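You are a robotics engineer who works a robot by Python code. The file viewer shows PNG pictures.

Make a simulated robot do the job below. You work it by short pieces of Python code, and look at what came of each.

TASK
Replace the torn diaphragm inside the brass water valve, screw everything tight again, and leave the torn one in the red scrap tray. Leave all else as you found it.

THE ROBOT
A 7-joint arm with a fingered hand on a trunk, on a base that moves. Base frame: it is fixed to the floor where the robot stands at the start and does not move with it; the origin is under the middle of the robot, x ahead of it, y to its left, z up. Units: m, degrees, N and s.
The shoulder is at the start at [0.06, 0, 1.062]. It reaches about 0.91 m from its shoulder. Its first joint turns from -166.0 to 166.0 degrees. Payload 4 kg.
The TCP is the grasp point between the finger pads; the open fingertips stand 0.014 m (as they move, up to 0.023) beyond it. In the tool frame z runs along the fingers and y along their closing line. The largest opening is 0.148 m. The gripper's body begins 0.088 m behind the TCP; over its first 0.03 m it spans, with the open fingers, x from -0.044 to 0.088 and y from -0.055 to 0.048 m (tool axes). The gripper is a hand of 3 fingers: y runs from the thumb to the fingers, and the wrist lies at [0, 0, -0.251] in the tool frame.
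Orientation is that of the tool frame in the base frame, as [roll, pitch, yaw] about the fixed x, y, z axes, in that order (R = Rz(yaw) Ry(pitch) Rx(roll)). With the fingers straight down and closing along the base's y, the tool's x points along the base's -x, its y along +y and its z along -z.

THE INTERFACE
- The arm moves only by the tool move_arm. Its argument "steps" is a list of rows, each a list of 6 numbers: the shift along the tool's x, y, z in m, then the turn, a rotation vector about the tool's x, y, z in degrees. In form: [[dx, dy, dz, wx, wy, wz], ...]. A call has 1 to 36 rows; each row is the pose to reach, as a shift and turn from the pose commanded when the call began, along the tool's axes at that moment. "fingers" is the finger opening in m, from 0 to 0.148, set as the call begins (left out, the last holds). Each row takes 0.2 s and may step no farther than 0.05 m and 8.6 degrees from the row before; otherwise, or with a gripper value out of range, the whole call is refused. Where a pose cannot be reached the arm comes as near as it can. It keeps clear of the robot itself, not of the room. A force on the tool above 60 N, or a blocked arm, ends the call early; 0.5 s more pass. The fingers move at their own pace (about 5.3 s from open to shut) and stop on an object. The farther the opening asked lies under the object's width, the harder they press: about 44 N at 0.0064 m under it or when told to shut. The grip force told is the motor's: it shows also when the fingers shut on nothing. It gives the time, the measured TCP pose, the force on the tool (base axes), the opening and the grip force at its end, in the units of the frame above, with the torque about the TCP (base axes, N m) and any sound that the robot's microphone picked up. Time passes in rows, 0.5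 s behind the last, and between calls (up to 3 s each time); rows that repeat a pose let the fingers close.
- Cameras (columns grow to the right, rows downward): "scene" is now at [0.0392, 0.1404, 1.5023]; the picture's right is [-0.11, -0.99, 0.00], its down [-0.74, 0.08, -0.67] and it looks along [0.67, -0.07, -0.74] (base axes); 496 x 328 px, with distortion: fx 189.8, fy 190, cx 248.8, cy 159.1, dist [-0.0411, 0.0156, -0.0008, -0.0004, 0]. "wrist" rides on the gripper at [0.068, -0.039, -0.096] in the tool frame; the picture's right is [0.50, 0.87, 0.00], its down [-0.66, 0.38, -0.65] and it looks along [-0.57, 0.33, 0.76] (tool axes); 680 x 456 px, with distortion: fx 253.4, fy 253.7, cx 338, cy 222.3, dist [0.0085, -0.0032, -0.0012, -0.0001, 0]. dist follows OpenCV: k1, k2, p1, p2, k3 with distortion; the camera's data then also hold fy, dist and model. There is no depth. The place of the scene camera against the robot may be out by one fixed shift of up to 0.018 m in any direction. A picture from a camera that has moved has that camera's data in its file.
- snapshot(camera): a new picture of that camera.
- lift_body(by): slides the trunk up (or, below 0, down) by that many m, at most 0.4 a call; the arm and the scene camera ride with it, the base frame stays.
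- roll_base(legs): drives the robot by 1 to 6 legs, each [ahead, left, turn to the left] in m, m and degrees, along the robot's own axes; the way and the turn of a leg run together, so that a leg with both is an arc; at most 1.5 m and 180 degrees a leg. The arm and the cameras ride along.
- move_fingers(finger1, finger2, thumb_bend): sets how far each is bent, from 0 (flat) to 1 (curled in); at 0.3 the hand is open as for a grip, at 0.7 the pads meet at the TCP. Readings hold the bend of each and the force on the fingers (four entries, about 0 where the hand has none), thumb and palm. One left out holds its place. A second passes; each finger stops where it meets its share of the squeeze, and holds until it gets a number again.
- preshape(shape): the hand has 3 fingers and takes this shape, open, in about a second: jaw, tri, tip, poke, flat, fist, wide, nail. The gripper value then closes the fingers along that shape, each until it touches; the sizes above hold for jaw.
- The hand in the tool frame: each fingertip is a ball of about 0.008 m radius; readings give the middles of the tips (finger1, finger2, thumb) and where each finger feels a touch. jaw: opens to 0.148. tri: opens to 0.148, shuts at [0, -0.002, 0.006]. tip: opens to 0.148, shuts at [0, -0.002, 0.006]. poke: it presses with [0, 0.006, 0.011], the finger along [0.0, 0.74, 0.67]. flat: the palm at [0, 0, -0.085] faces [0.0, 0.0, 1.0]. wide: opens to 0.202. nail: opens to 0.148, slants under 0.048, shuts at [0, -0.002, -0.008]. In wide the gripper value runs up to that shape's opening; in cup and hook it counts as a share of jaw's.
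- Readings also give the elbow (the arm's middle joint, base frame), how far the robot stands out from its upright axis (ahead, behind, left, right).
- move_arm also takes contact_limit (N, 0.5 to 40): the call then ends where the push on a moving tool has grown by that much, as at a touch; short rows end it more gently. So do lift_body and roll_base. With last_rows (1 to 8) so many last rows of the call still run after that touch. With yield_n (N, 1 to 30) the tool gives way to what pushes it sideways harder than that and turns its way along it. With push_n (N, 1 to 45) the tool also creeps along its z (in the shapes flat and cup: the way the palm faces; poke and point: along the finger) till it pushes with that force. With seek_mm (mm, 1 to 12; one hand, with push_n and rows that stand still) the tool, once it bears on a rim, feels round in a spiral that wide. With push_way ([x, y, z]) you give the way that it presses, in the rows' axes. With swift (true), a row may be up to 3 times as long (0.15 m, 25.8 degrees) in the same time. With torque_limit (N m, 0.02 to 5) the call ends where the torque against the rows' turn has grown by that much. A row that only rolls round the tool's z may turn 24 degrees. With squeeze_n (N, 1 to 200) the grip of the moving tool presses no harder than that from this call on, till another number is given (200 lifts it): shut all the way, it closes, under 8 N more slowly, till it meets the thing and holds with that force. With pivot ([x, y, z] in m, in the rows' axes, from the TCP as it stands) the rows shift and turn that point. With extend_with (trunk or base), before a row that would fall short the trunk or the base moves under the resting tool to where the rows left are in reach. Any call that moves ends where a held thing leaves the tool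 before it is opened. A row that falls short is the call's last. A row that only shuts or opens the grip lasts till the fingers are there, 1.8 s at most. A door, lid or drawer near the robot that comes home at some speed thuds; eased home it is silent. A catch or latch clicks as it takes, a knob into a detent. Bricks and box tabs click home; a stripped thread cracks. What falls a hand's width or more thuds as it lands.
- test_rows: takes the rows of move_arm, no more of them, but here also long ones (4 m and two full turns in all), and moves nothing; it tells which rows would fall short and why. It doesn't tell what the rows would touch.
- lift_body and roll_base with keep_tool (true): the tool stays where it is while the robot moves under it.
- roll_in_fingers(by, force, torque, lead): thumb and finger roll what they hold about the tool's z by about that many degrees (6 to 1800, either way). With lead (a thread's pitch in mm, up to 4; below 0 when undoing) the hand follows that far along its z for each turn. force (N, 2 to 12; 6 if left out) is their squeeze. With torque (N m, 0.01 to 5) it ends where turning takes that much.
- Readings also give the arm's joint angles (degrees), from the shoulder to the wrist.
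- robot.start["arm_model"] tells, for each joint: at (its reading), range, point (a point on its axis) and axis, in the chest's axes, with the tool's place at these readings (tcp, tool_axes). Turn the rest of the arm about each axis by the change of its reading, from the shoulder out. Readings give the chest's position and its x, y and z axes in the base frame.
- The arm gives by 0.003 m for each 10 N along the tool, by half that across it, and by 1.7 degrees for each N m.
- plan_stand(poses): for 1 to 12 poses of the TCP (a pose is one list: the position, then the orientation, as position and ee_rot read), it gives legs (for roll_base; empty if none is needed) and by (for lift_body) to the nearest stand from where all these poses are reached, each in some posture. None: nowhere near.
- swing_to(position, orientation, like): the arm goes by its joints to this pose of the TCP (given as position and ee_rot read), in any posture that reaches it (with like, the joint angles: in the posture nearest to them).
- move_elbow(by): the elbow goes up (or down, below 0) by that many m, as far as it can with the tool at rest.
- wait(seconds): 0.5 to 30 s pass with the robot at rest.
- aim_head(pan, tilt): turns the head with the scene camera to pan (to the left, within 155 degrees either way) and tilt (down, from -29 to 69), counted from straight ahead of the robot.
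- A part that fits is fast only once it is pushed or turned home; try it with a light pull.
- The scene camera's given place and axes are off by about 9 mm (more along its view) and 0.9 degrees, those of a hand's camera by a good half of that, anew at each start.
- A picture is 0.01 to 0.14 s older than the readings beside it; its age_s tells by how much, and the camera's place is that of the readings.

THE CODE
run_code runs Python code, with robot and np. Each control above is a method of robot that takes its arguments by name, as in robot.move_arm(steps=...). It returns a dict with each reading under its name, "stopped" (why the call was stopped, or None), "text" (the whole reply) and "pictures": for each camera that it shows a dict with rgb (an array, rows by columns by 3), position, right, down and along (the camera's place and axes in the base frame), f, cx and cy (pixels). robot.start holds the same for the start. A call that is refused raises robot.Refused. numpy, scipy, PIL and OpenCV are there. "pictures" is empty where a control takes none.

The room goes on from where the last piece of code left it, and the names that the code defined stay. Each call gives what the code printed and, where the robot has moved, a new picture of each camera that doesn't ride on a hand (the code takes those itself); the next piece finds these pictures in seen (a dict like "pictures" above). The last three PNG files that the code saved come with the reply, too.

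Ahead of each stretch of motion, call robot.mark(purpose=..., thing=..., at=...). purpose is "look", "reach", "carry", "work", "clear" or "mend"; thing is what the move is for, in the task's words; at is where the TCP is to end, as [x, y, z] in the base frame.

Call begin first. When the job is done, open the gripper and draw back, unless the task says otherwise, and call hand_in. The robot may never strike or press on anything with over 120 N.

Request:
begin()

```text
The code runs in /workdir/runs/start0.
time_s: 0.0
position: [0.2977, -0.2193, 1.0339]
ee_rot: [-180.0, -0.1, 179.9]
ft_force: [-0.4, 0.1, -0.5]
moment: [0.0, 0.01, 0.03]
grip_width: 0.1481
grip_force: 0.1
shape: jaw
bend: [0.3, 0.3, 0.3]
finger forces: [0.0, 0.0, 0.1, 0.1, 0.0, 0.0]
fingertips: [[0.0705, 0.0403, 0.0055], [-0.0704, 0.0421, 0.0055], [-0.0002, -0.082, 0.0062]]
joint angles: [10.5, -3.5, -31.1, 120.3, -2.0, 62.7, -130.6]
elbow: [0.067, -0.0216, 1.4006]
trunk travel left (down, up): [-0.497, 0.093]
robot x, y, heading: [-0.0012, 0.0006, -0.2]
stands out: [0.38, 0.285, 0.327, 0.31]
chest position: [0.0003, -0.0003, 1.0623]
chest axes: [[1.0, 0.0, 0.0], [0.0, 1.0, 0.0], [0.0, 0.0, 1.0]]
head pan, tilt: [-6.1, 47.7]
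at 0 s; pictures: scene
```

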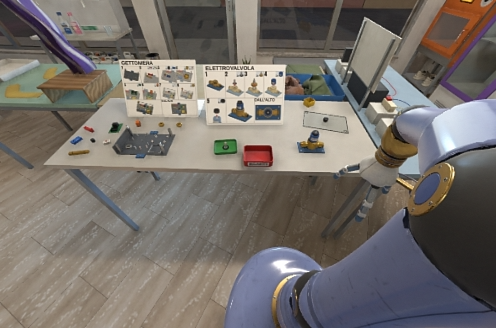

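```python
from PIL import Image
import cv2, json
print({k:(v if k not in('pictures',) else list(v)) for k,v in robot.start.items()})
def save(p,name,scale=2,crop=None):
    a=p['rgb'] if isinstance(p,dict) else p
    if crop: a=a[crop[1]:crop[3],crop[0]:crop[2]]
    Image.fromarray(a).resize((int(a.shape[1]*scale),int(a.shape[0]*scale)),Image.LANCZOS).save(name)
s=robot.snapshot(camera='scene')
print(s.keys())
p=s['pictures']['scene']
print({k:v for k,v in p.items() if k!='rgb'})
save(p,'a.png',5,(100,50,380,190))
w=robot.snapshot(camera='wrist')['pictures']['wrist']
save(w,'b.png',2)
print({k:v for k,v in w.items() if k!='rgb'})
```

```text
{'stopped': None, 'text': 'time_s: 0.0\nposition: [0.2977, -0.2193, 1.0339]\nee_rot: [-180.0, -0.1, 179.9]\nft_force: [-0.4, 0.1, -0.5]\nmoment: [0.0, 0.01, 0.03]\ngrip_width: 0.1481\ngrip_force: 0.1\nshape: jaw\nbend: [0.3, 0.3, 0.3]\nfinger forces: [0.0, 0.0, 0.1, 0.1, 0.0, 0.0]\nfingertips: [[0.0705, 0.0403, 0.0055], [-0.0704, 0.0421, 0.0055], [-0.0002, -0.082, 0.0062]]\njoint angles: [10.5, -3.5, -31.1, 120.3, -2.0, 62.7, -130.6]\nelbow: [0.067, -0.0216, 1.4006]\ntrunk travel left (down, up): [-0.497, 0.093]\nrobot x, y, heading: [-0.0012, 0.0006, -0.2]\nstands out: [0.38, 0.285, 0.327, 0.31]\nchest position: [0.0003, -0.0003, 1.0623]\nchest axes: [[1.0, 0.0, 0.0], [0.0, 1.0, 0.0], [0.0, 0.0, 1.0]]\nhead pan, tilt: [-6.1, 47.7]', 'time_s': 0.0, 'position': [0.2977, -0.2193, 1.0339], 'ee_rot': [-180.0, -0.1, 179.9], 'ft_force': [-0.4, 0.1, -0.5], 'moment': [0.0, 0.01, 0.03], 'grip_width': 0.1481, 'grip_force': 0.1, 'shape': 'jaw', 'bend': [0.3, 0.3, 0.3], 'finger forces': [0.0, 0.0, 0.1, 0.1, 0.0, 0.0], 'fingertips': [[0.0705, 0.0403, 0.0055], [-0.0704, 0.0421, 0.0055], [-0.0002, -0.082, 0.0062]], 'joint angles': [10.5, -3.5, -31.1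, 120.3, -2.0, 62.7, -130.6], 'elbow': [0.067, -0.0216, 1.4006], 'trunk travel left (down, up)': [-0.497, 0.093], 'robot x, y, heading': [-0.0012, 0.0006, -0.2], 'stands out': [0.38, 0.285, 0.327, 0.31], 'chest position': [0.0003, -0.0003, 1.0623], 'chest axes': [[1.0, 0.0, 0.0], [0.0, 1.0, 0.0], [0.0, 0.0, 1.0]], 'head pan, tilt': [-6.1, 47.7], 'pictures': ['scene', 'wrist'], 'arm_model': {'at': [10.48, -3.49, -31.09, 120.29, -2.04, 62.71, -130.58], 'range': [[-164.0, 164.0], [-84.0, 118.0], [-147.0, 147.0], [2.0, 147.0], [-164.0, 164.0], [-115.0, 115.0], [-172.0, 172.0]], 'point': [[0.06, 0.0, -0.1617], [0.06, 0.0, 0.0002], [0.054, 0.0011, 0.101], [0.0671, -0.0205, 0.3381], [0.1488, -0.0922, 0.3231], [0.2972, -0.2194, 0.2222], [0.2972, -0.2194, 0.1522]], 'axis': [[0.0, 0.0, -1.0], [0.1818, 0.9833, 0.0], [-0.0599, 0.0111, 0.9981], [0.6625, 0.7484, 0.0315], [0.6749, -0.5782, -0.4585], [0.6505, 0.7595, -0.0002], [-0.0001, -0.0002, -1.0]], 'slides': [False, False, False, False, False, False, False], 'tcp': [0.2972, -0.2194, -0.0284], 'tool_axes': [[-1.0, 0.0, 0.0001], [0.0, 1.0, -0.0002], [-0.0001, -0.0002, -1.0]]}}
dict_keys(['stopped', 'text', 'taken', 'pictures'])
{'position': array([0.0392, 0.1404, 1.5023]), 'right': array([-0.1065, -0.9943,  0.    ]), 'down': array([-0.7356,  0.0787, -0.6729]), 'along': array([ 0.669 , -0.0716, -0.7398]), 'f': 189.8, 'cx': 248.8, 'cy': 159.1, 'fy': 190.0, 'dist': array([-0.0411,  0.0156, -0.0008, -0.0004,  0.    ]), 'model': 'radial', 'age_s': 0.03}
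{'position': array([ 0.229 , -0.2594,  1.1288]), 'right': array([-5.001e-01,  8.660e-01, -7.000e-04]), 'down': array([0.6554, 0.379 , 0.6533]), 'along': array([ 0.5661,  0.3263, -0.7571]), 'f': 253.4, 'cx': 338.0, 'cy': 222.3, 'fy': 253.7, 'dist': array([ 0.0085, -0.0032, -0.0012, -0.0001,  0.    ]), 'model': 'radial', 'age_s': 0.025}
at 0 s; pictures: a.png, b.png
```

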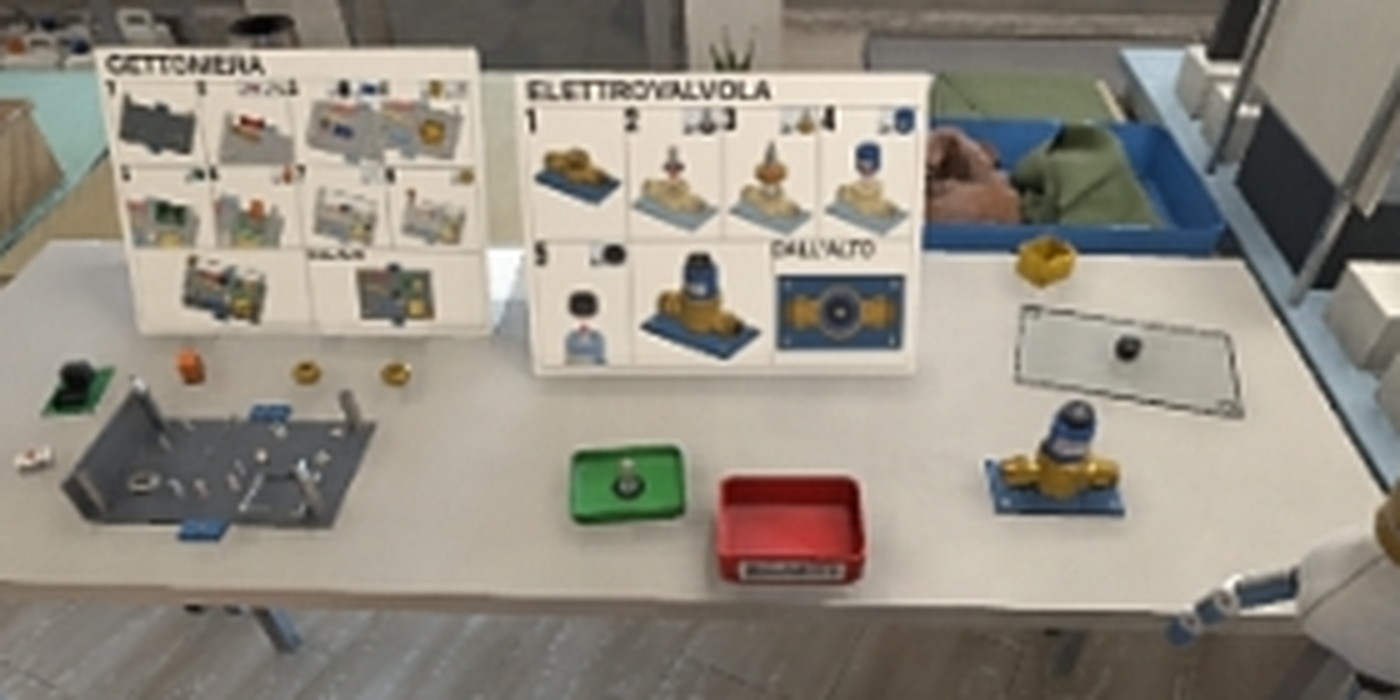

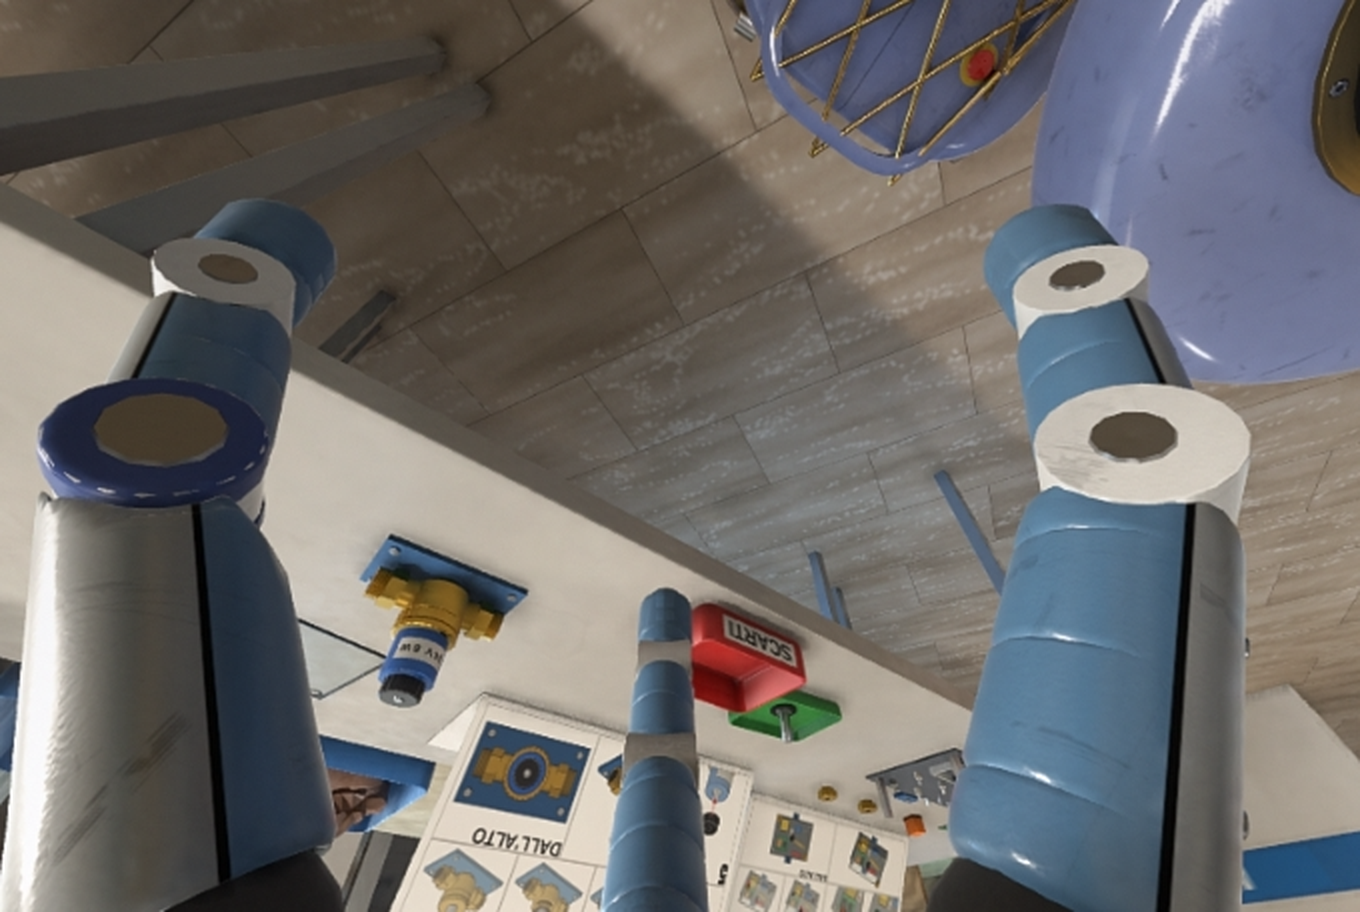

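```python
from scipy.spatial.transform import Rotation as Rot
def snap(cam,n=1):
    ps=[robot.snapshot(camera=cam)['pictures'][cam] for _ in range(n)]
    p=dict(ps[-1]); p['rgb']=np.mean([q['rgb'].astype(float) for q in ps],0).round().astype(np.uint8); return p
def Kof(p): return np.array([[p['f'],0,p['cx']],[0,p.get('fy',p['f']),p['cy']],[0,0,1.]])
def Rof(p): return np.array([p['right'],p['down'],p['along']],float)
def ray(p,uv):
    n=cv2.undistortPoints(np.array([[uv]],float),Kof(p),np.array(p['dist'],float))[0,0]
    d=Rof(p).T@np.array([n[0],n[1],1]); return np.array(p['position'],float),d/np.linalg.norm(d)
def onz(p,uv,z):
    o,d=ray(p,uv); return o+d*(z-o[2])/d[2]
def proj(p,X):
    X=np.atleast_2d(np.array(X,float)); c=(X-p['position'])@Rof(p).T
    return cv2.projectPoints(c,np.zeros(3),np.zeros(3),Kof(p),np.array(p['dist'],float))[0][:,0]
def tri(*obs):
    A=np.zeros((3,3));b=np.zeros(3);rs=[]
    for p,uv in obs:
        o,d=ray(p,uv);M=np.eye(3)-np.outer(d,d);A+=M;b+=M@o;rs.append((o,M))
    X=np.linalg.solve(A,b);return X.round(4),[round(float(np.linalg.norm(M@(X-o))),4) for o,M in rs]
S0=snap('scene',6);W0=snap('wrist',6)
save(S0,'a.png',10,(200,60,360,175))
save(W0,'b.png',5,(160,250,440,456))
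```

```text
at 0 s; pictures: a.png, b.png
```

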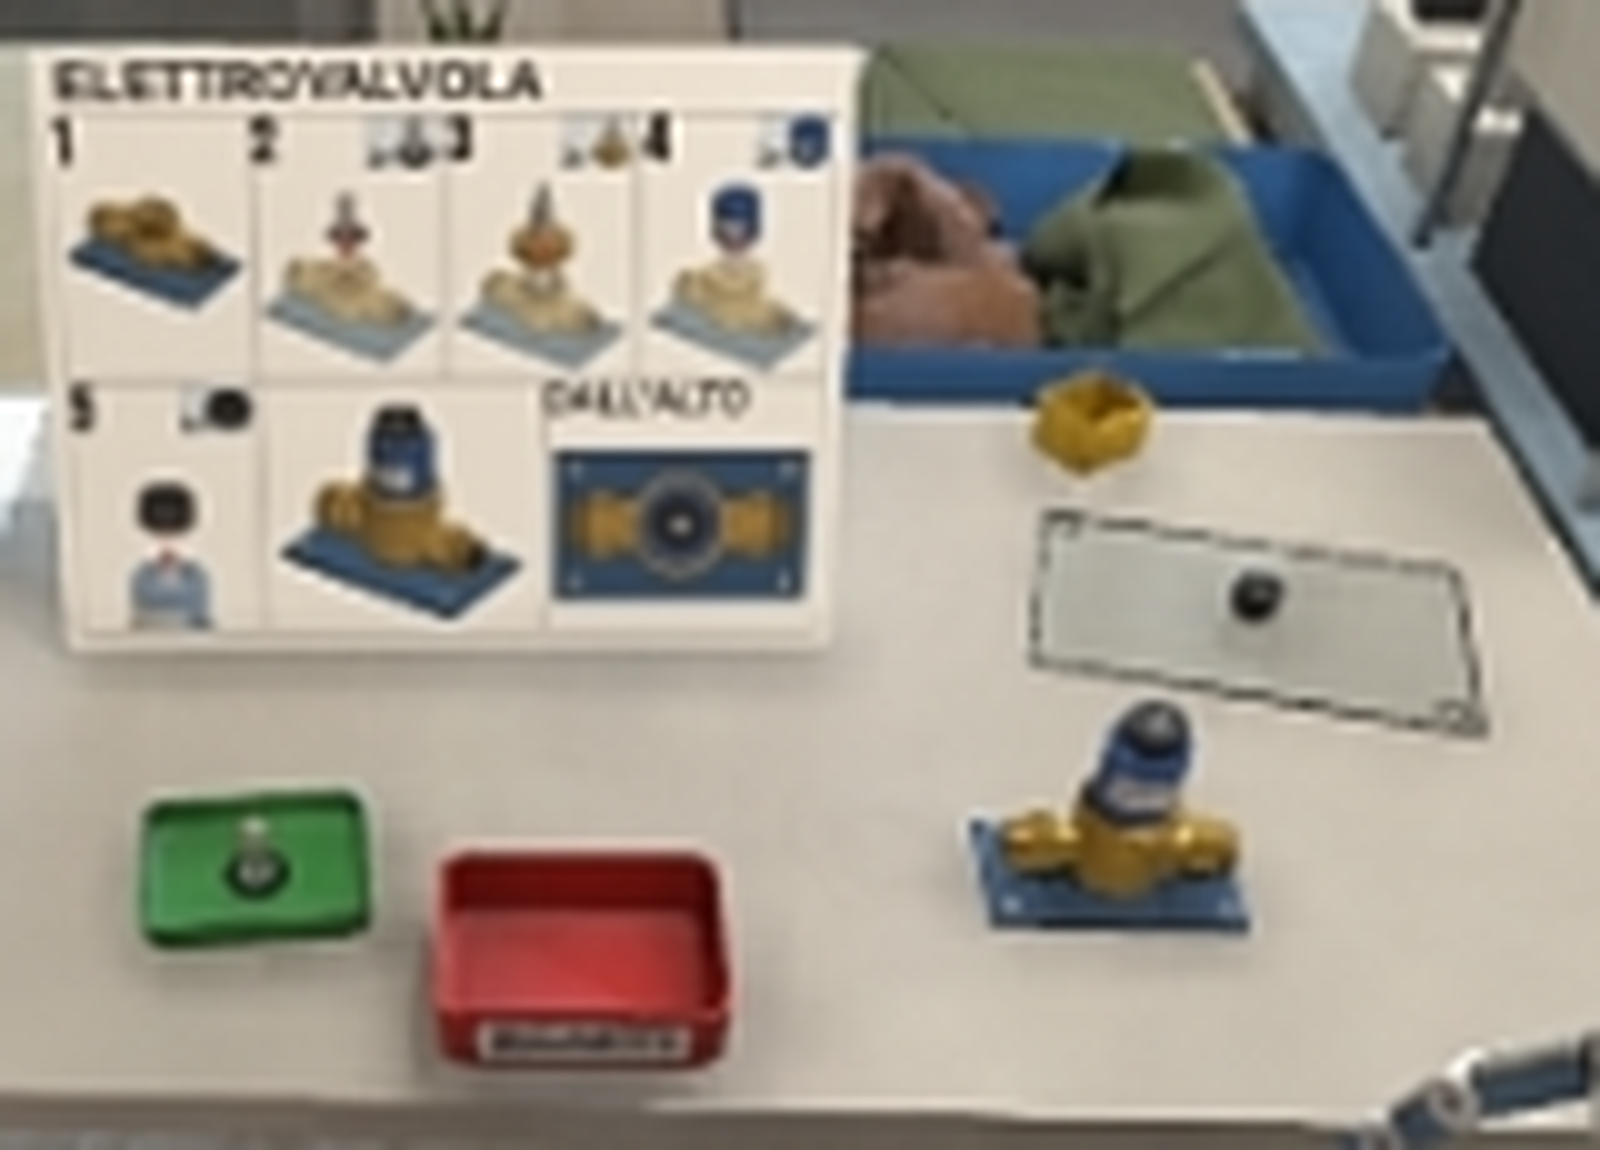

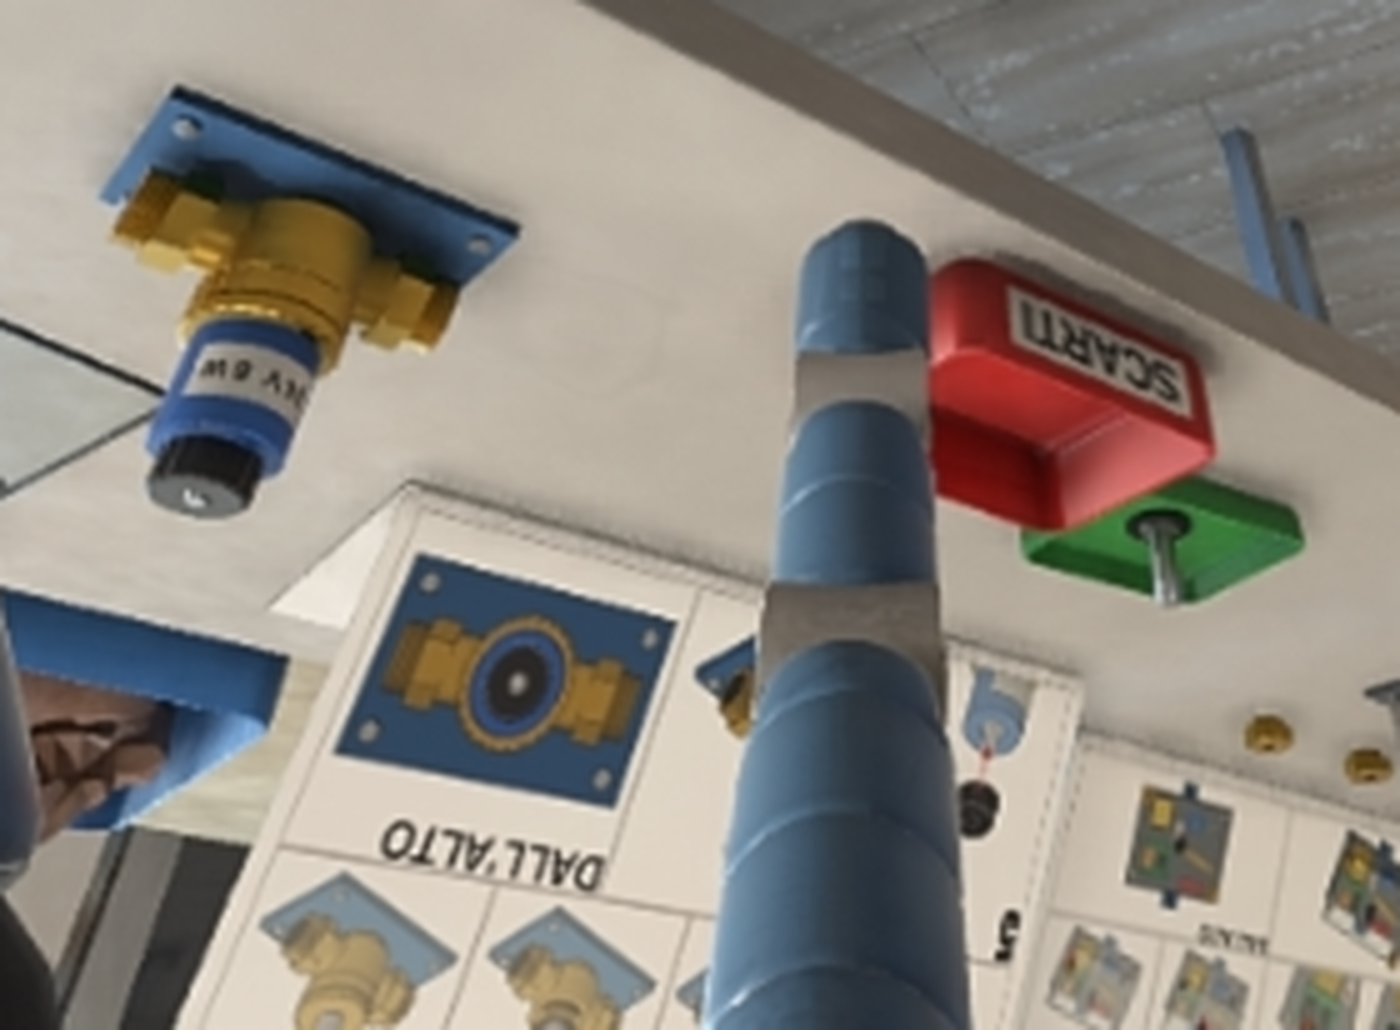

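```python
sc=lambda x,y:(200+x/10-.5,60+y/10-.5)
wc=lambda x,y:(160+x/5-.5,250+y/5-.5)
for n,a,b in [('nut top',(1158,720),(197,497)),('plate FR',(1248,927),(178,94)),('plate FL',(992,922),(519,233)),('screwFL',(1012,905),(479,245)),('screwFR',(1228,908),(187,127)),('diaph top',(253,826),(1168,600)),('card BR',(829,648),(412,483)),('red FL top',(440,1012),(1212,455)),('cardplate c',(678,524),(518,682))]:
    print(n,tri((S0,sc(*a)),(W0,wc(*b))))
for n,a in [('lid knob',(1255,605)),('glass',(1035,662)),('glass',(1487,733)),('glass',(1460,568)),('glass',(1045,512)),('yellow',(1090,450)),('edge',(200,1095)),('edge',(1200,1110)),('edgeR',(1590,600)),('card BL',(70,648))]:
    print(n,onz(S0,sc(*a),0.75))
```

```text
nut top (array([ 0.6788, -0.2384,  0.9554]), [0.0084, 0.0084])
plate FR (array([ 0.6406, -0.2959,  0.8509]), [0.0059, 0.0059])
plate FL (array([ 0.6545, -0.1703,  0.8551]), [0.0066, 0.0066])
screwFL (array([ 0.6611, -0.1818,  0.8597]), [0.0073, 0.0073])
screwFR (array([ 0.6514, -0.2892,  0.8545]), [0.0064, 0.0064])
diaph top (array([0.7185, 0.179 , 0.898 ]), [0.01, 0.01])
card BR (array([ 0.875 , -0.1432,  0.8566]), [0.0099, 0.0099])
red FL top (array([0.5921, 0.1018, 0.8975]), [0.01, 0.01])
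cardplate c (array([ 0.9173, -0.0613,  0.916 ]), [0.0108, 0.0108])
lid knob [ 1.01455663 -0.47403582  0.75      ]
glass [ 0.96982769 -0.30867624  0.75      ]
glass [ 0.8725847  -0.56941574  0.75      ]
glass [ 1.0414628  -0.63178364  0.75      ]
glass [ 1.13447293 -0.36685122  0.75      ]
yellow [ 1.20931302 -0.42441886  0.75      ]
edge [0.66739039 0.22403537 0.75      ]
edge [ 0.60267726 -0.28322922  0.75      ]
edgeR [ 0.99785213 -0.70406067  0.75      ]
card BL [1.04984404 0.30660525 0.75      ]
at 0 s; pictures: none, as the robot has not moved
```

```python
def ortho(p,z,x0,x1,y0,y1,res=0.001,grid=0.05):
    xs=np.arange(x1,x0,-res);ys=np.arange(y1,y0,-res)
    X,Y=np.meshgrid(xs,ys,indexing='ij')
    P=np.stack([X.ravel(),Y.ravel(),np.full(X.size,z)],1)
    uv=proj(p,P).reshape(X.shape+(2,)).astype(np.float32)
    im=cv2.remap(p['rgb'],uv[...,0],uv[...,1],cv2.INTER_CUBIC)
    if grid:
      for x in np.arange(np.ceil(x0/grid)*grid,x1,grid):
        r=int(round((x1-x)/res));cv2.putText(im,'%.2f'%x,(0,r),0,0.4,(255,0,0),1)
        for y in np.arange(np.ceil(y0/grid)*grid,y1,grid):
            c=int(round((y1-y)/res));cv2.circle(im,(c,r),1,(255,0,255),-1);cv2.putText(im,'%.2f'%y,(c-15,12),0,0.4,(255,0,0),1)
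    return im
save(ortho(S0,0.853,0.45,1.15,-0.7,0.4),'a.png',1.2)
poses=[[0.68,-0.235,z,180,0,180] for z in (0.9,1.06)]+[[0.72,0.18,z,180,0,180] for z in (0.88,1.0)]+[[0.76,-0.08,0.87,180,0,180]]
print(robot.plan_stand(poses=poses))
AM=robot.start['arm_model']
def fk(q,full=False):
    T=np.eye(4);pts=[]
    for i in range(7):
        a=np.array(AM['axis'][i]);p=np.array(AM['point'][i])
        R=Rot.from_rotvec(a/np.linalg.norm(a)*np.radians(q[i]-AM['at'][i])).as_matrix()
        pts.append(T[:3,:3]@p+T[:3,3])
        M=np.eye(4);M[:3,:3]=R;M[:3,3]=p-R@p;T=T@M
    P=T[:3,:3]@np.array(AM['tcp'])+T[:3,3];R=T[:3,:3]@np.array(AM['tool_axes']).T
    return (P,R,pts) if full else (P,R)
print(fk([0]*7,True))
```

```text
{'stopped': None, 'text': 'legs: [[0.225, 0.0, 0.0]]\nby: 0.0', 'legs': [[0.225, 0.0, 0.0]], 'by': 0.0, 'pictures': {}}
(array([ 6.00426935e-02, -1.34613807e-04,  9.10858337e-01]), array([[-6.34857513e-05, -1.00000002e+00,  2.71212222e-05],
       [ 1.00000000e+00, -6.35077429e-05, -7.34022639e-05],
       [ 7.34039841e-05,  2.71165605e-05,  1.00000002e+00]]), [array([ 0.06  ,  0.    , -0.1617]), array([0.06  , 0.    , 0.0002]), array([ 6.00474531e-02, -9.16617303e-06,  1.01184393e-01]), array([ 9.65146160e-02, -3.20059799e-05,  3.36821244e-01]), array([ 5.99955065e-02, -4.69098158e-05,  4.40296528e-01]), array([ 6.00682261e-02, -1.13343690e-04,  6.60258344e-01]), array([ 6.00739142e-02, -1.03295066e-04,  7.30258343e-01])])
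at 0 s; pictures: scene, a.png
```

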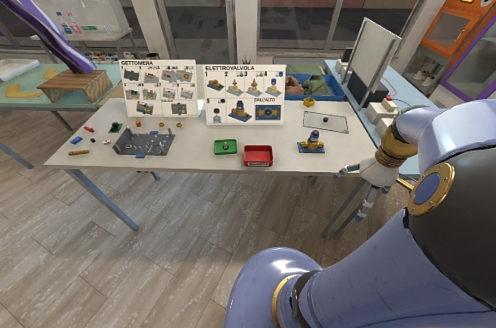

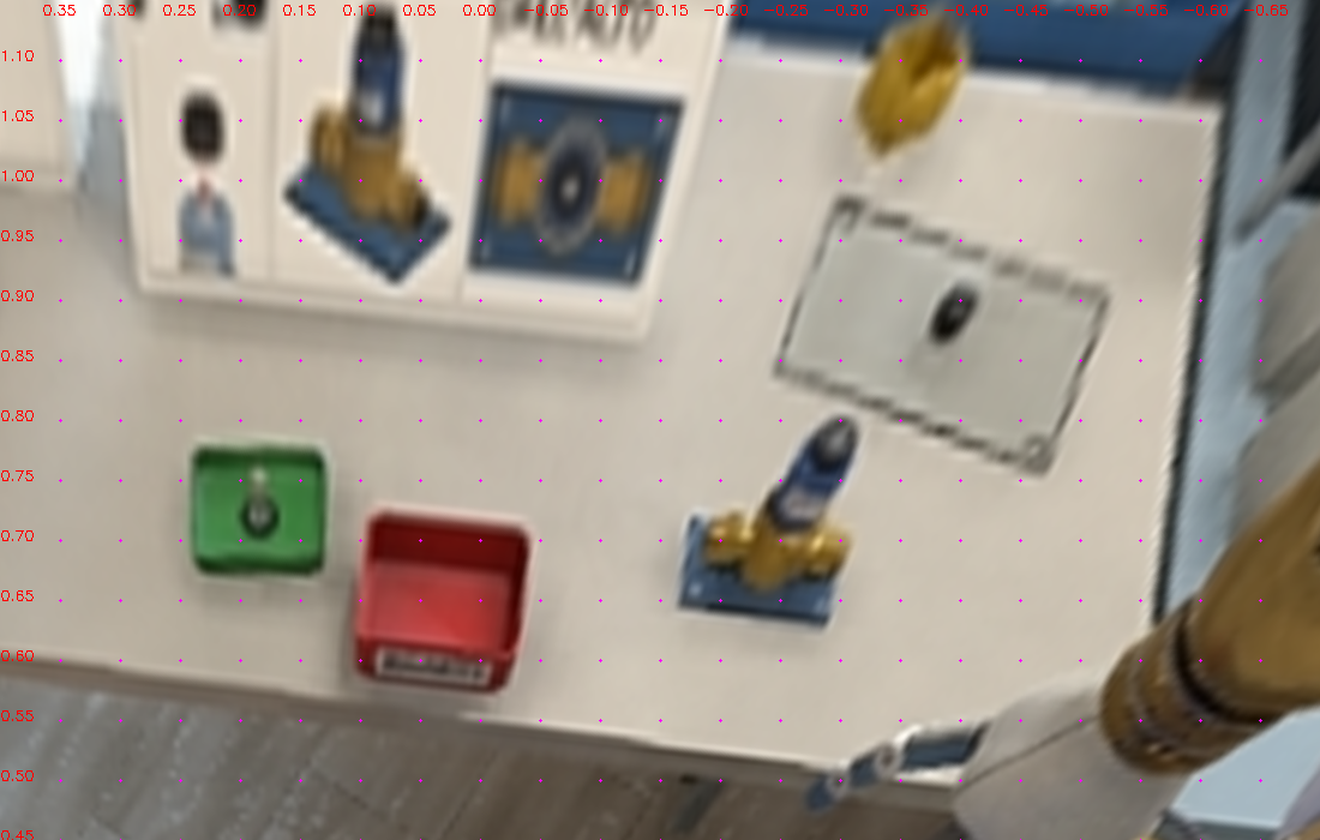

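```python
LOG=[]
def show(r,keys=('time_s','stopped','position','ee_rot','ft_force','moment','grip_width','grip_force','bend','finger forces','fingertips','joint angles')):
    global last
    last=r;LOG.append({k:v for k,v in r.items() if k!='pictures'})
    print(' | '.join(f"{k}: {r.get(k)}" for k in keys))
    return r
robot.mark(purpose='reach',thing='brass water valve',at=[0.523,-0.219,1.034])
r=robot.roll_base(legs=[[0.225,0,0]]);print(r['text']);last=r
S1=snap('scene',6);W1=snap('wrist',6)
save(W1,'b.png',2)
```

```text
time_s: 2.4
position: [0.5255, -0.219, 1.0338]
ee_rot: [-180.0, -0.1, 179.9]
ft_force: [0.0, 0.0, -0.3]
moment: [-0.02, 0.01, -0.01]
grip_width: 0.1481
grip_force: 0.0
shape: jaw
bend: [0.3, 0.3, 0.3]
finger forces: [0.0, 0.0, 0.0, 0.0, 0.0, 0.1]
fingertips: [[0.0705, 0.0403, 0.0055], [-0.0704, 0.0421, 0.0055], [-0.0002, -0.082, 0.0062]]
joint angles: [10.5, -3.5, -31.1, 120.3, -2.0, 62.7, -130.6]
elbow: [0.2945, -0.0219, 1.4016]
trunk travel left (down, up): [-0.497, 0.093]
robot x, y, heading: [0.2272, 0.0009, -0.0]
stands out: [0.38, 0.324, 0.327, 0.31]
chest position: [0.2277, 0.0001, 1.0616]
chest axes: [[1.0, 0.0, -0.0003], [0.0, 1.0, 0.0], [0.0003, 0.0, 1.0]]
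head pan, tilt: [-6.1, 47.7]
at 2 s; pictures: scene, b.png
```

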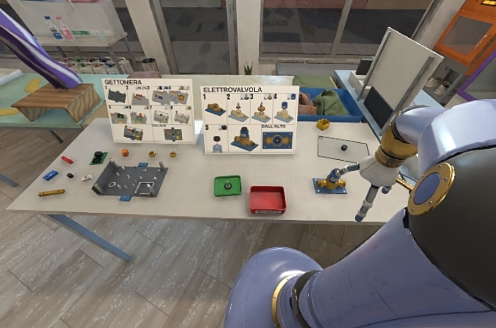

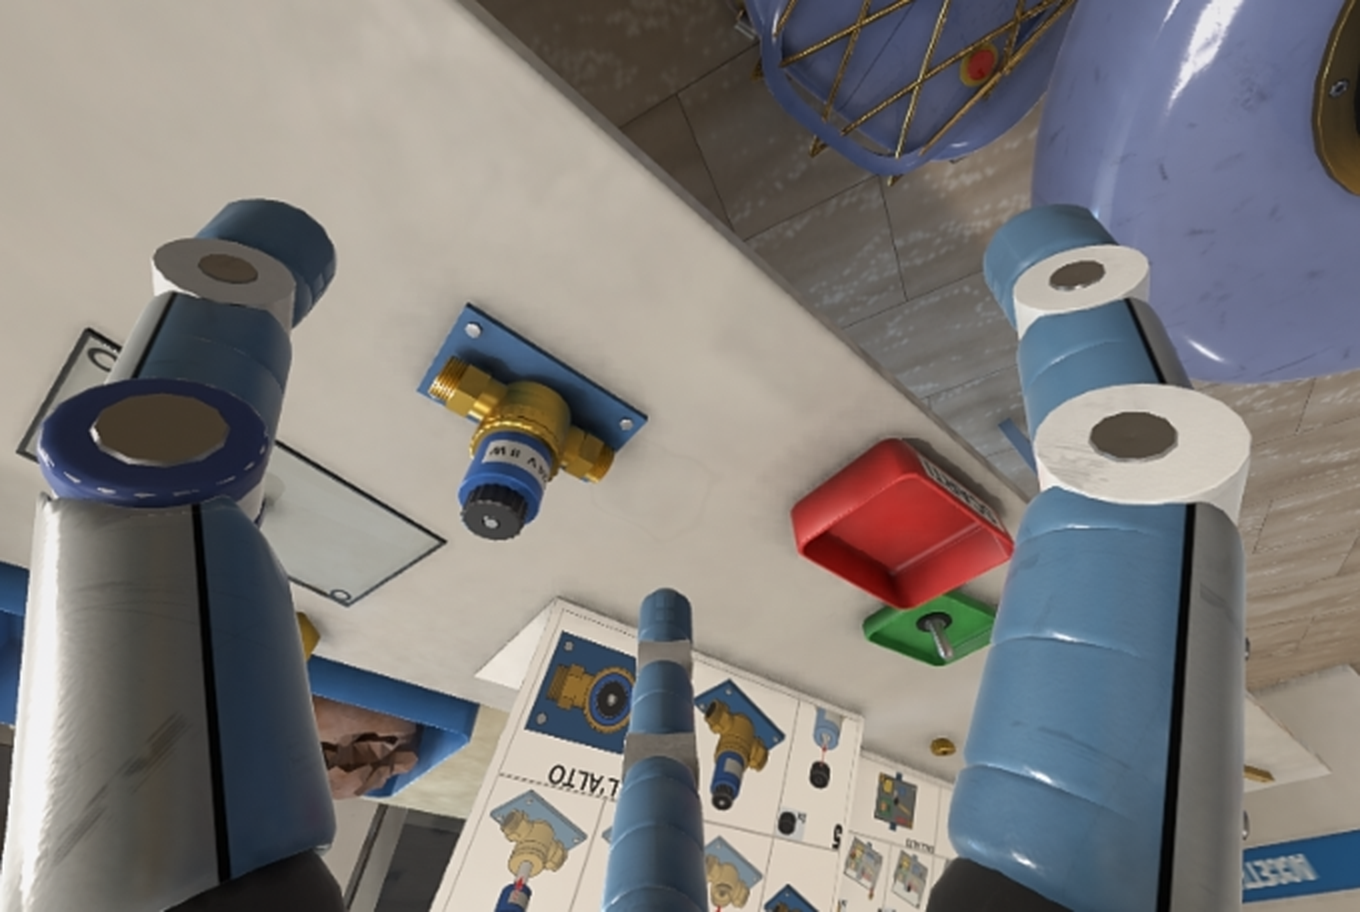

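```python
save(W1,'a.png',8,(195,140,345,280))
save(S1,'b.png',12,(195,80,305,160))
Image.fromarray(W1['rgb'][290:456,230:510][::-1,::-1]).resize((1400,830),Image.LANCZOS).save('c.png')
```

```text
at 2 s; pictures: a.png, b.png, c.png
```

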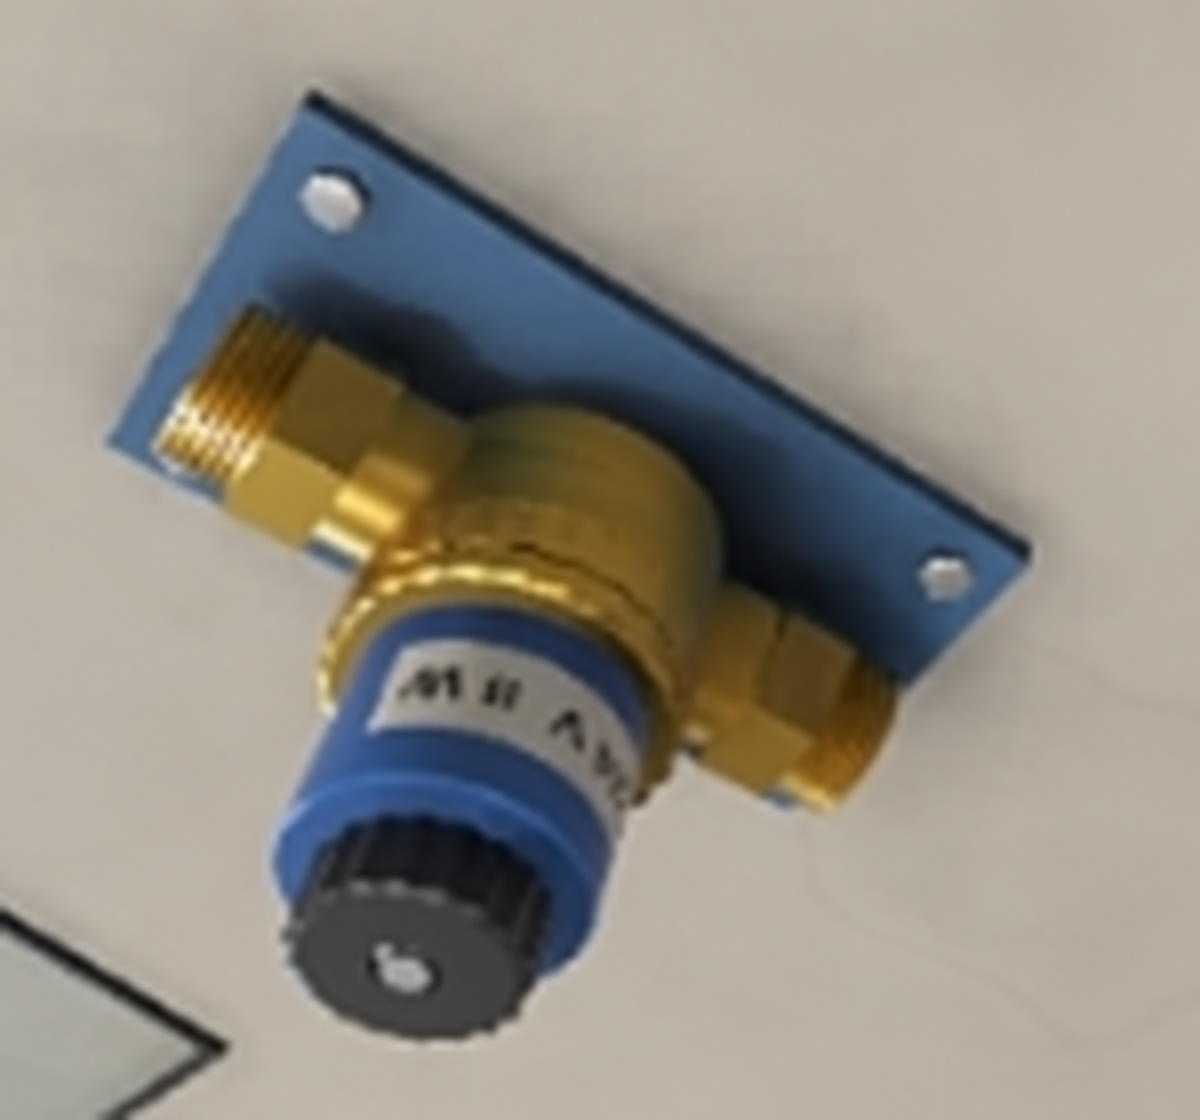

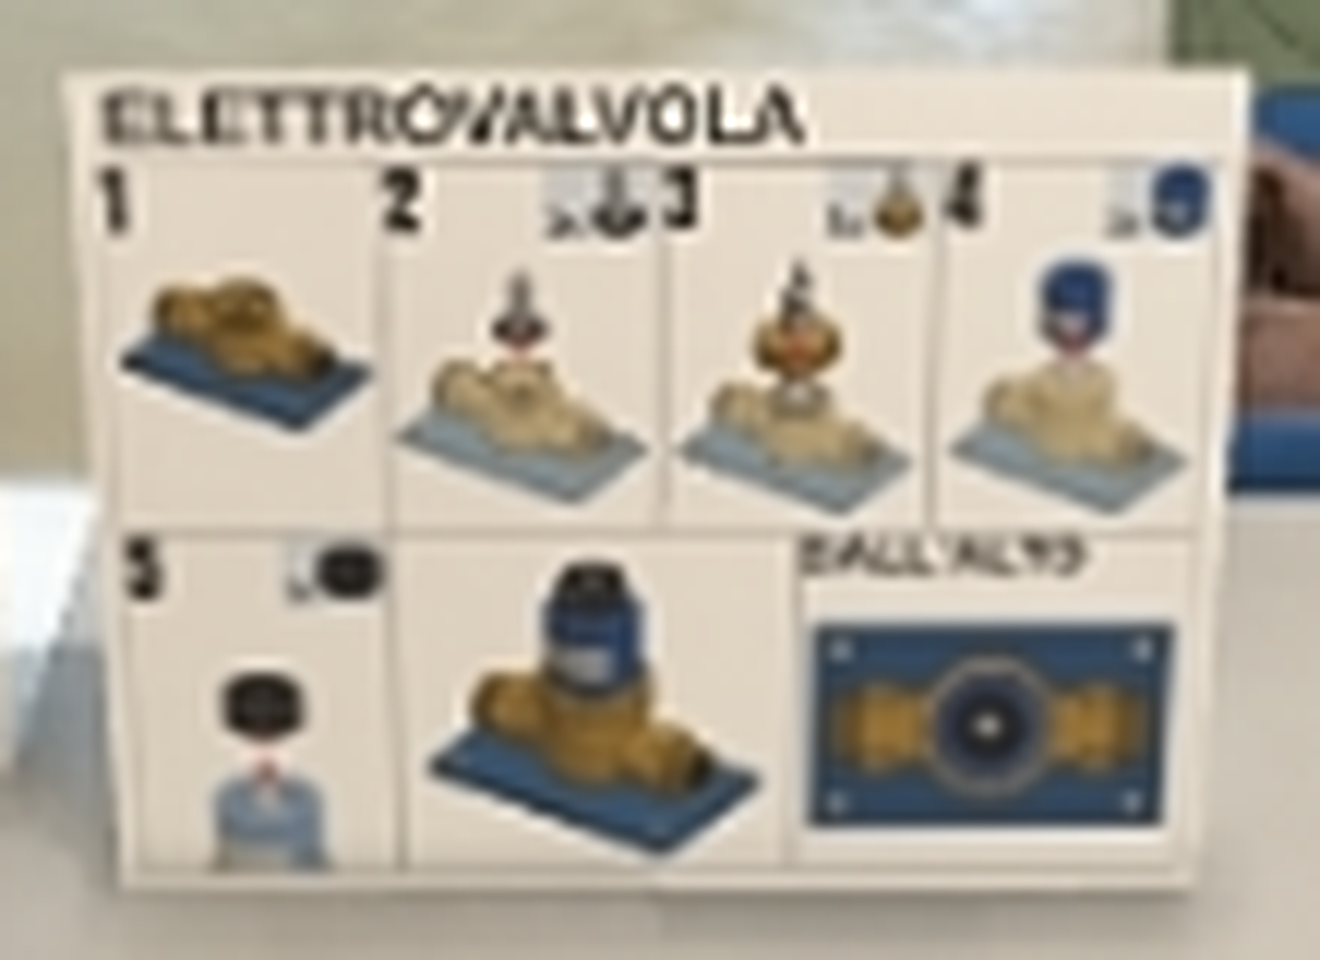

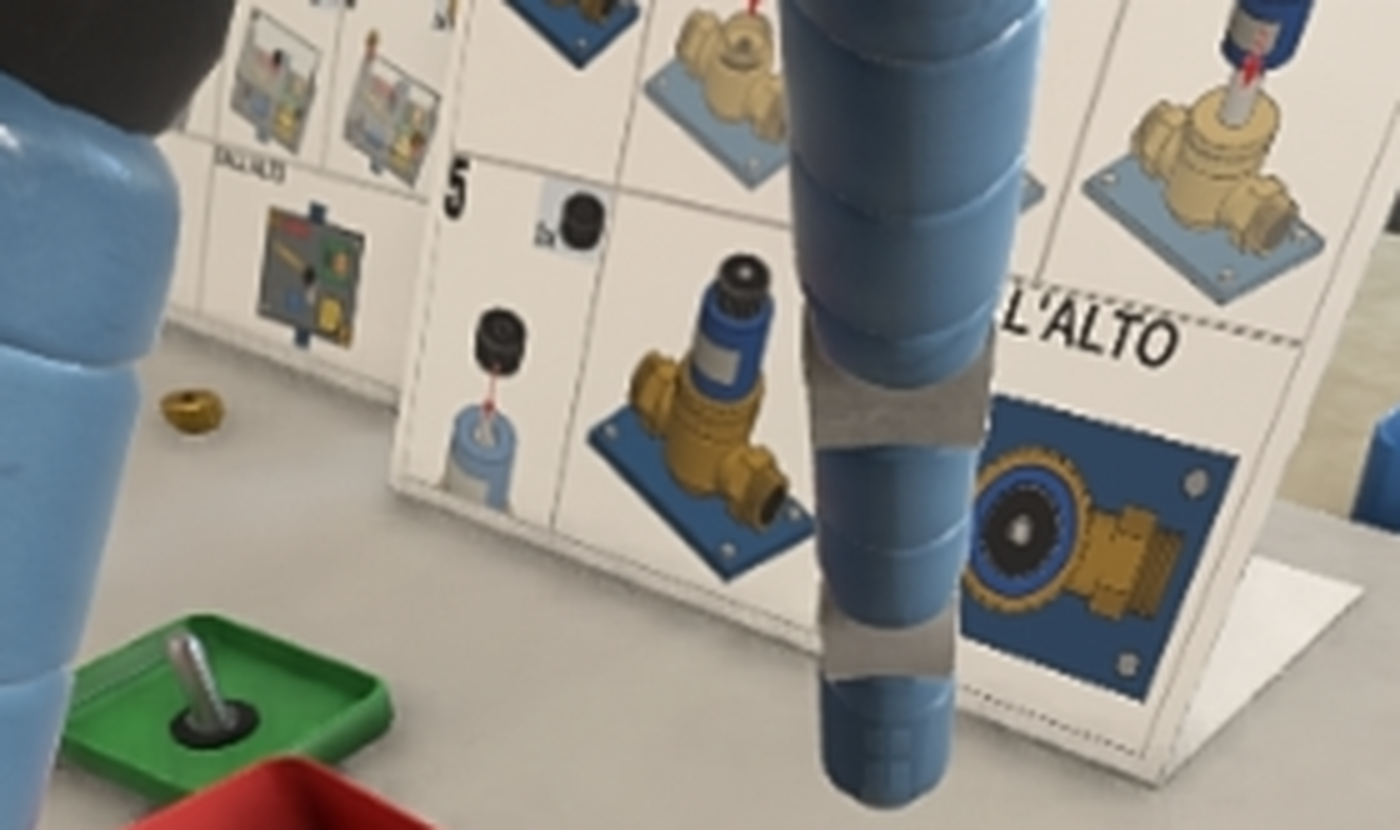

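```python
w1=lambda x,y:(195+x/8-.5,140+y/8-.5)
w1c=lambda x,y:(510-x/5-.5,456-y/5-.5)
for n,a,b in [('nut top',w1(415,962),(199,487)),('plate FR top',w1(311,108),(176,98)),('plate FR bot',w1(312,91),(178,86)),('plate FL top',w1(1030,562),(519,236)),('plate BR',w1(107,442),(102,196)),('screwFL',w1(945,578),(479,245)),('screwFR',w1(332,202),(187,127)),('diaph top',w1c(183,640),(1168,600)),('diaph base',w1c(215,720),(1158,527)),('card BR',w1c(1158,786),(412,483))]:
    print(n,tri((W1,a),(W0,wc(*b))))
def overlay(p,circs,name,scale,crop):
    a=p['rgb'][crop[1]:crop[3],crop[0]:crop[2]]
    im=np.array(Image.fromarray(a).resize((int(a.shape[1]*scale),int(a.shape[0]*scale)),Image.LANCZOS))
    t=np.linspace(0,2*np.pi,48,endpoint=False)
    cols=[(255,0,0),(0,255,0),(255,0,255),(0,255,255),(255,255,255),(255,128,0)]
    for i,(x,y,z,r) in enumerate(circs):
        uv=proj(p,np.stack([x+r*np.cos(t),y+r*np.sin(t),0*t+z],1))
        for u,v in uv: cv2.circle(im,(int(round((u+.5-crop[0])*scale)),int(round((v+.5-crop[1])*scale))),2,cols[i%6],-1)
    Image.fromarray(im).save(name)
```

```text
nut top (array([ 0.6655, -0.2431,  0.9649]), [0.0015, 0.0015])
plate FR top (array([ 0.6189, -0.296 ,  0.8728]), [0.0006, 0.0006])
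plate FR bot (array([ 0.6193, -0.2972,  0.8682]), [0.0006, 0.0006])
plate FL top (array([ 0.6379, -0.1764,  0.8738]), [0.0007, 0.0007])
plate BR (array([ 0.6904, -0.3087,  0.871 ]), [0.0006, 0.0006])
screwFL (array([ 0.6451, -0.1878,  0.8771]), [0.0008, 0.0008])
screwFR (array([ 0.6305, -0.2898,  0.8741]), [0.0008, 0.0008])
diaph top (array([0.713 , 0.1649, 0.9102]), [0.0001, 0.0001])
diaph base (array([0.7131, 0.1658, 0.8787]), [0.0005, 0.0005])
card BR (array([ 0.8574, -0.1521,  0.8727]), [0.0002, 0.0002])
at 2 s; pictures: none, as the robot has not moved
```

```python
c=onz(W1,w1(415,960),0.9665);print(c)
x,y=c[:2]
cs=[(x,y,0.9665,0.014),(x,y,0.951,0.014),(x,y,0.951,0.019),(x,y,0.918,0.019),(x,y,0.918,0.024),(x,y,0.906,0.024)]
overlay(W1,cs,'a.png',8,(195,140,345,280))
overlay(W0,cs,'b.png',10,(170,260,270,360))
```

```text
[ 0.66333441 -0.24191844  0.9665    ]
at 2 s; pictures: a.png, b.png
```

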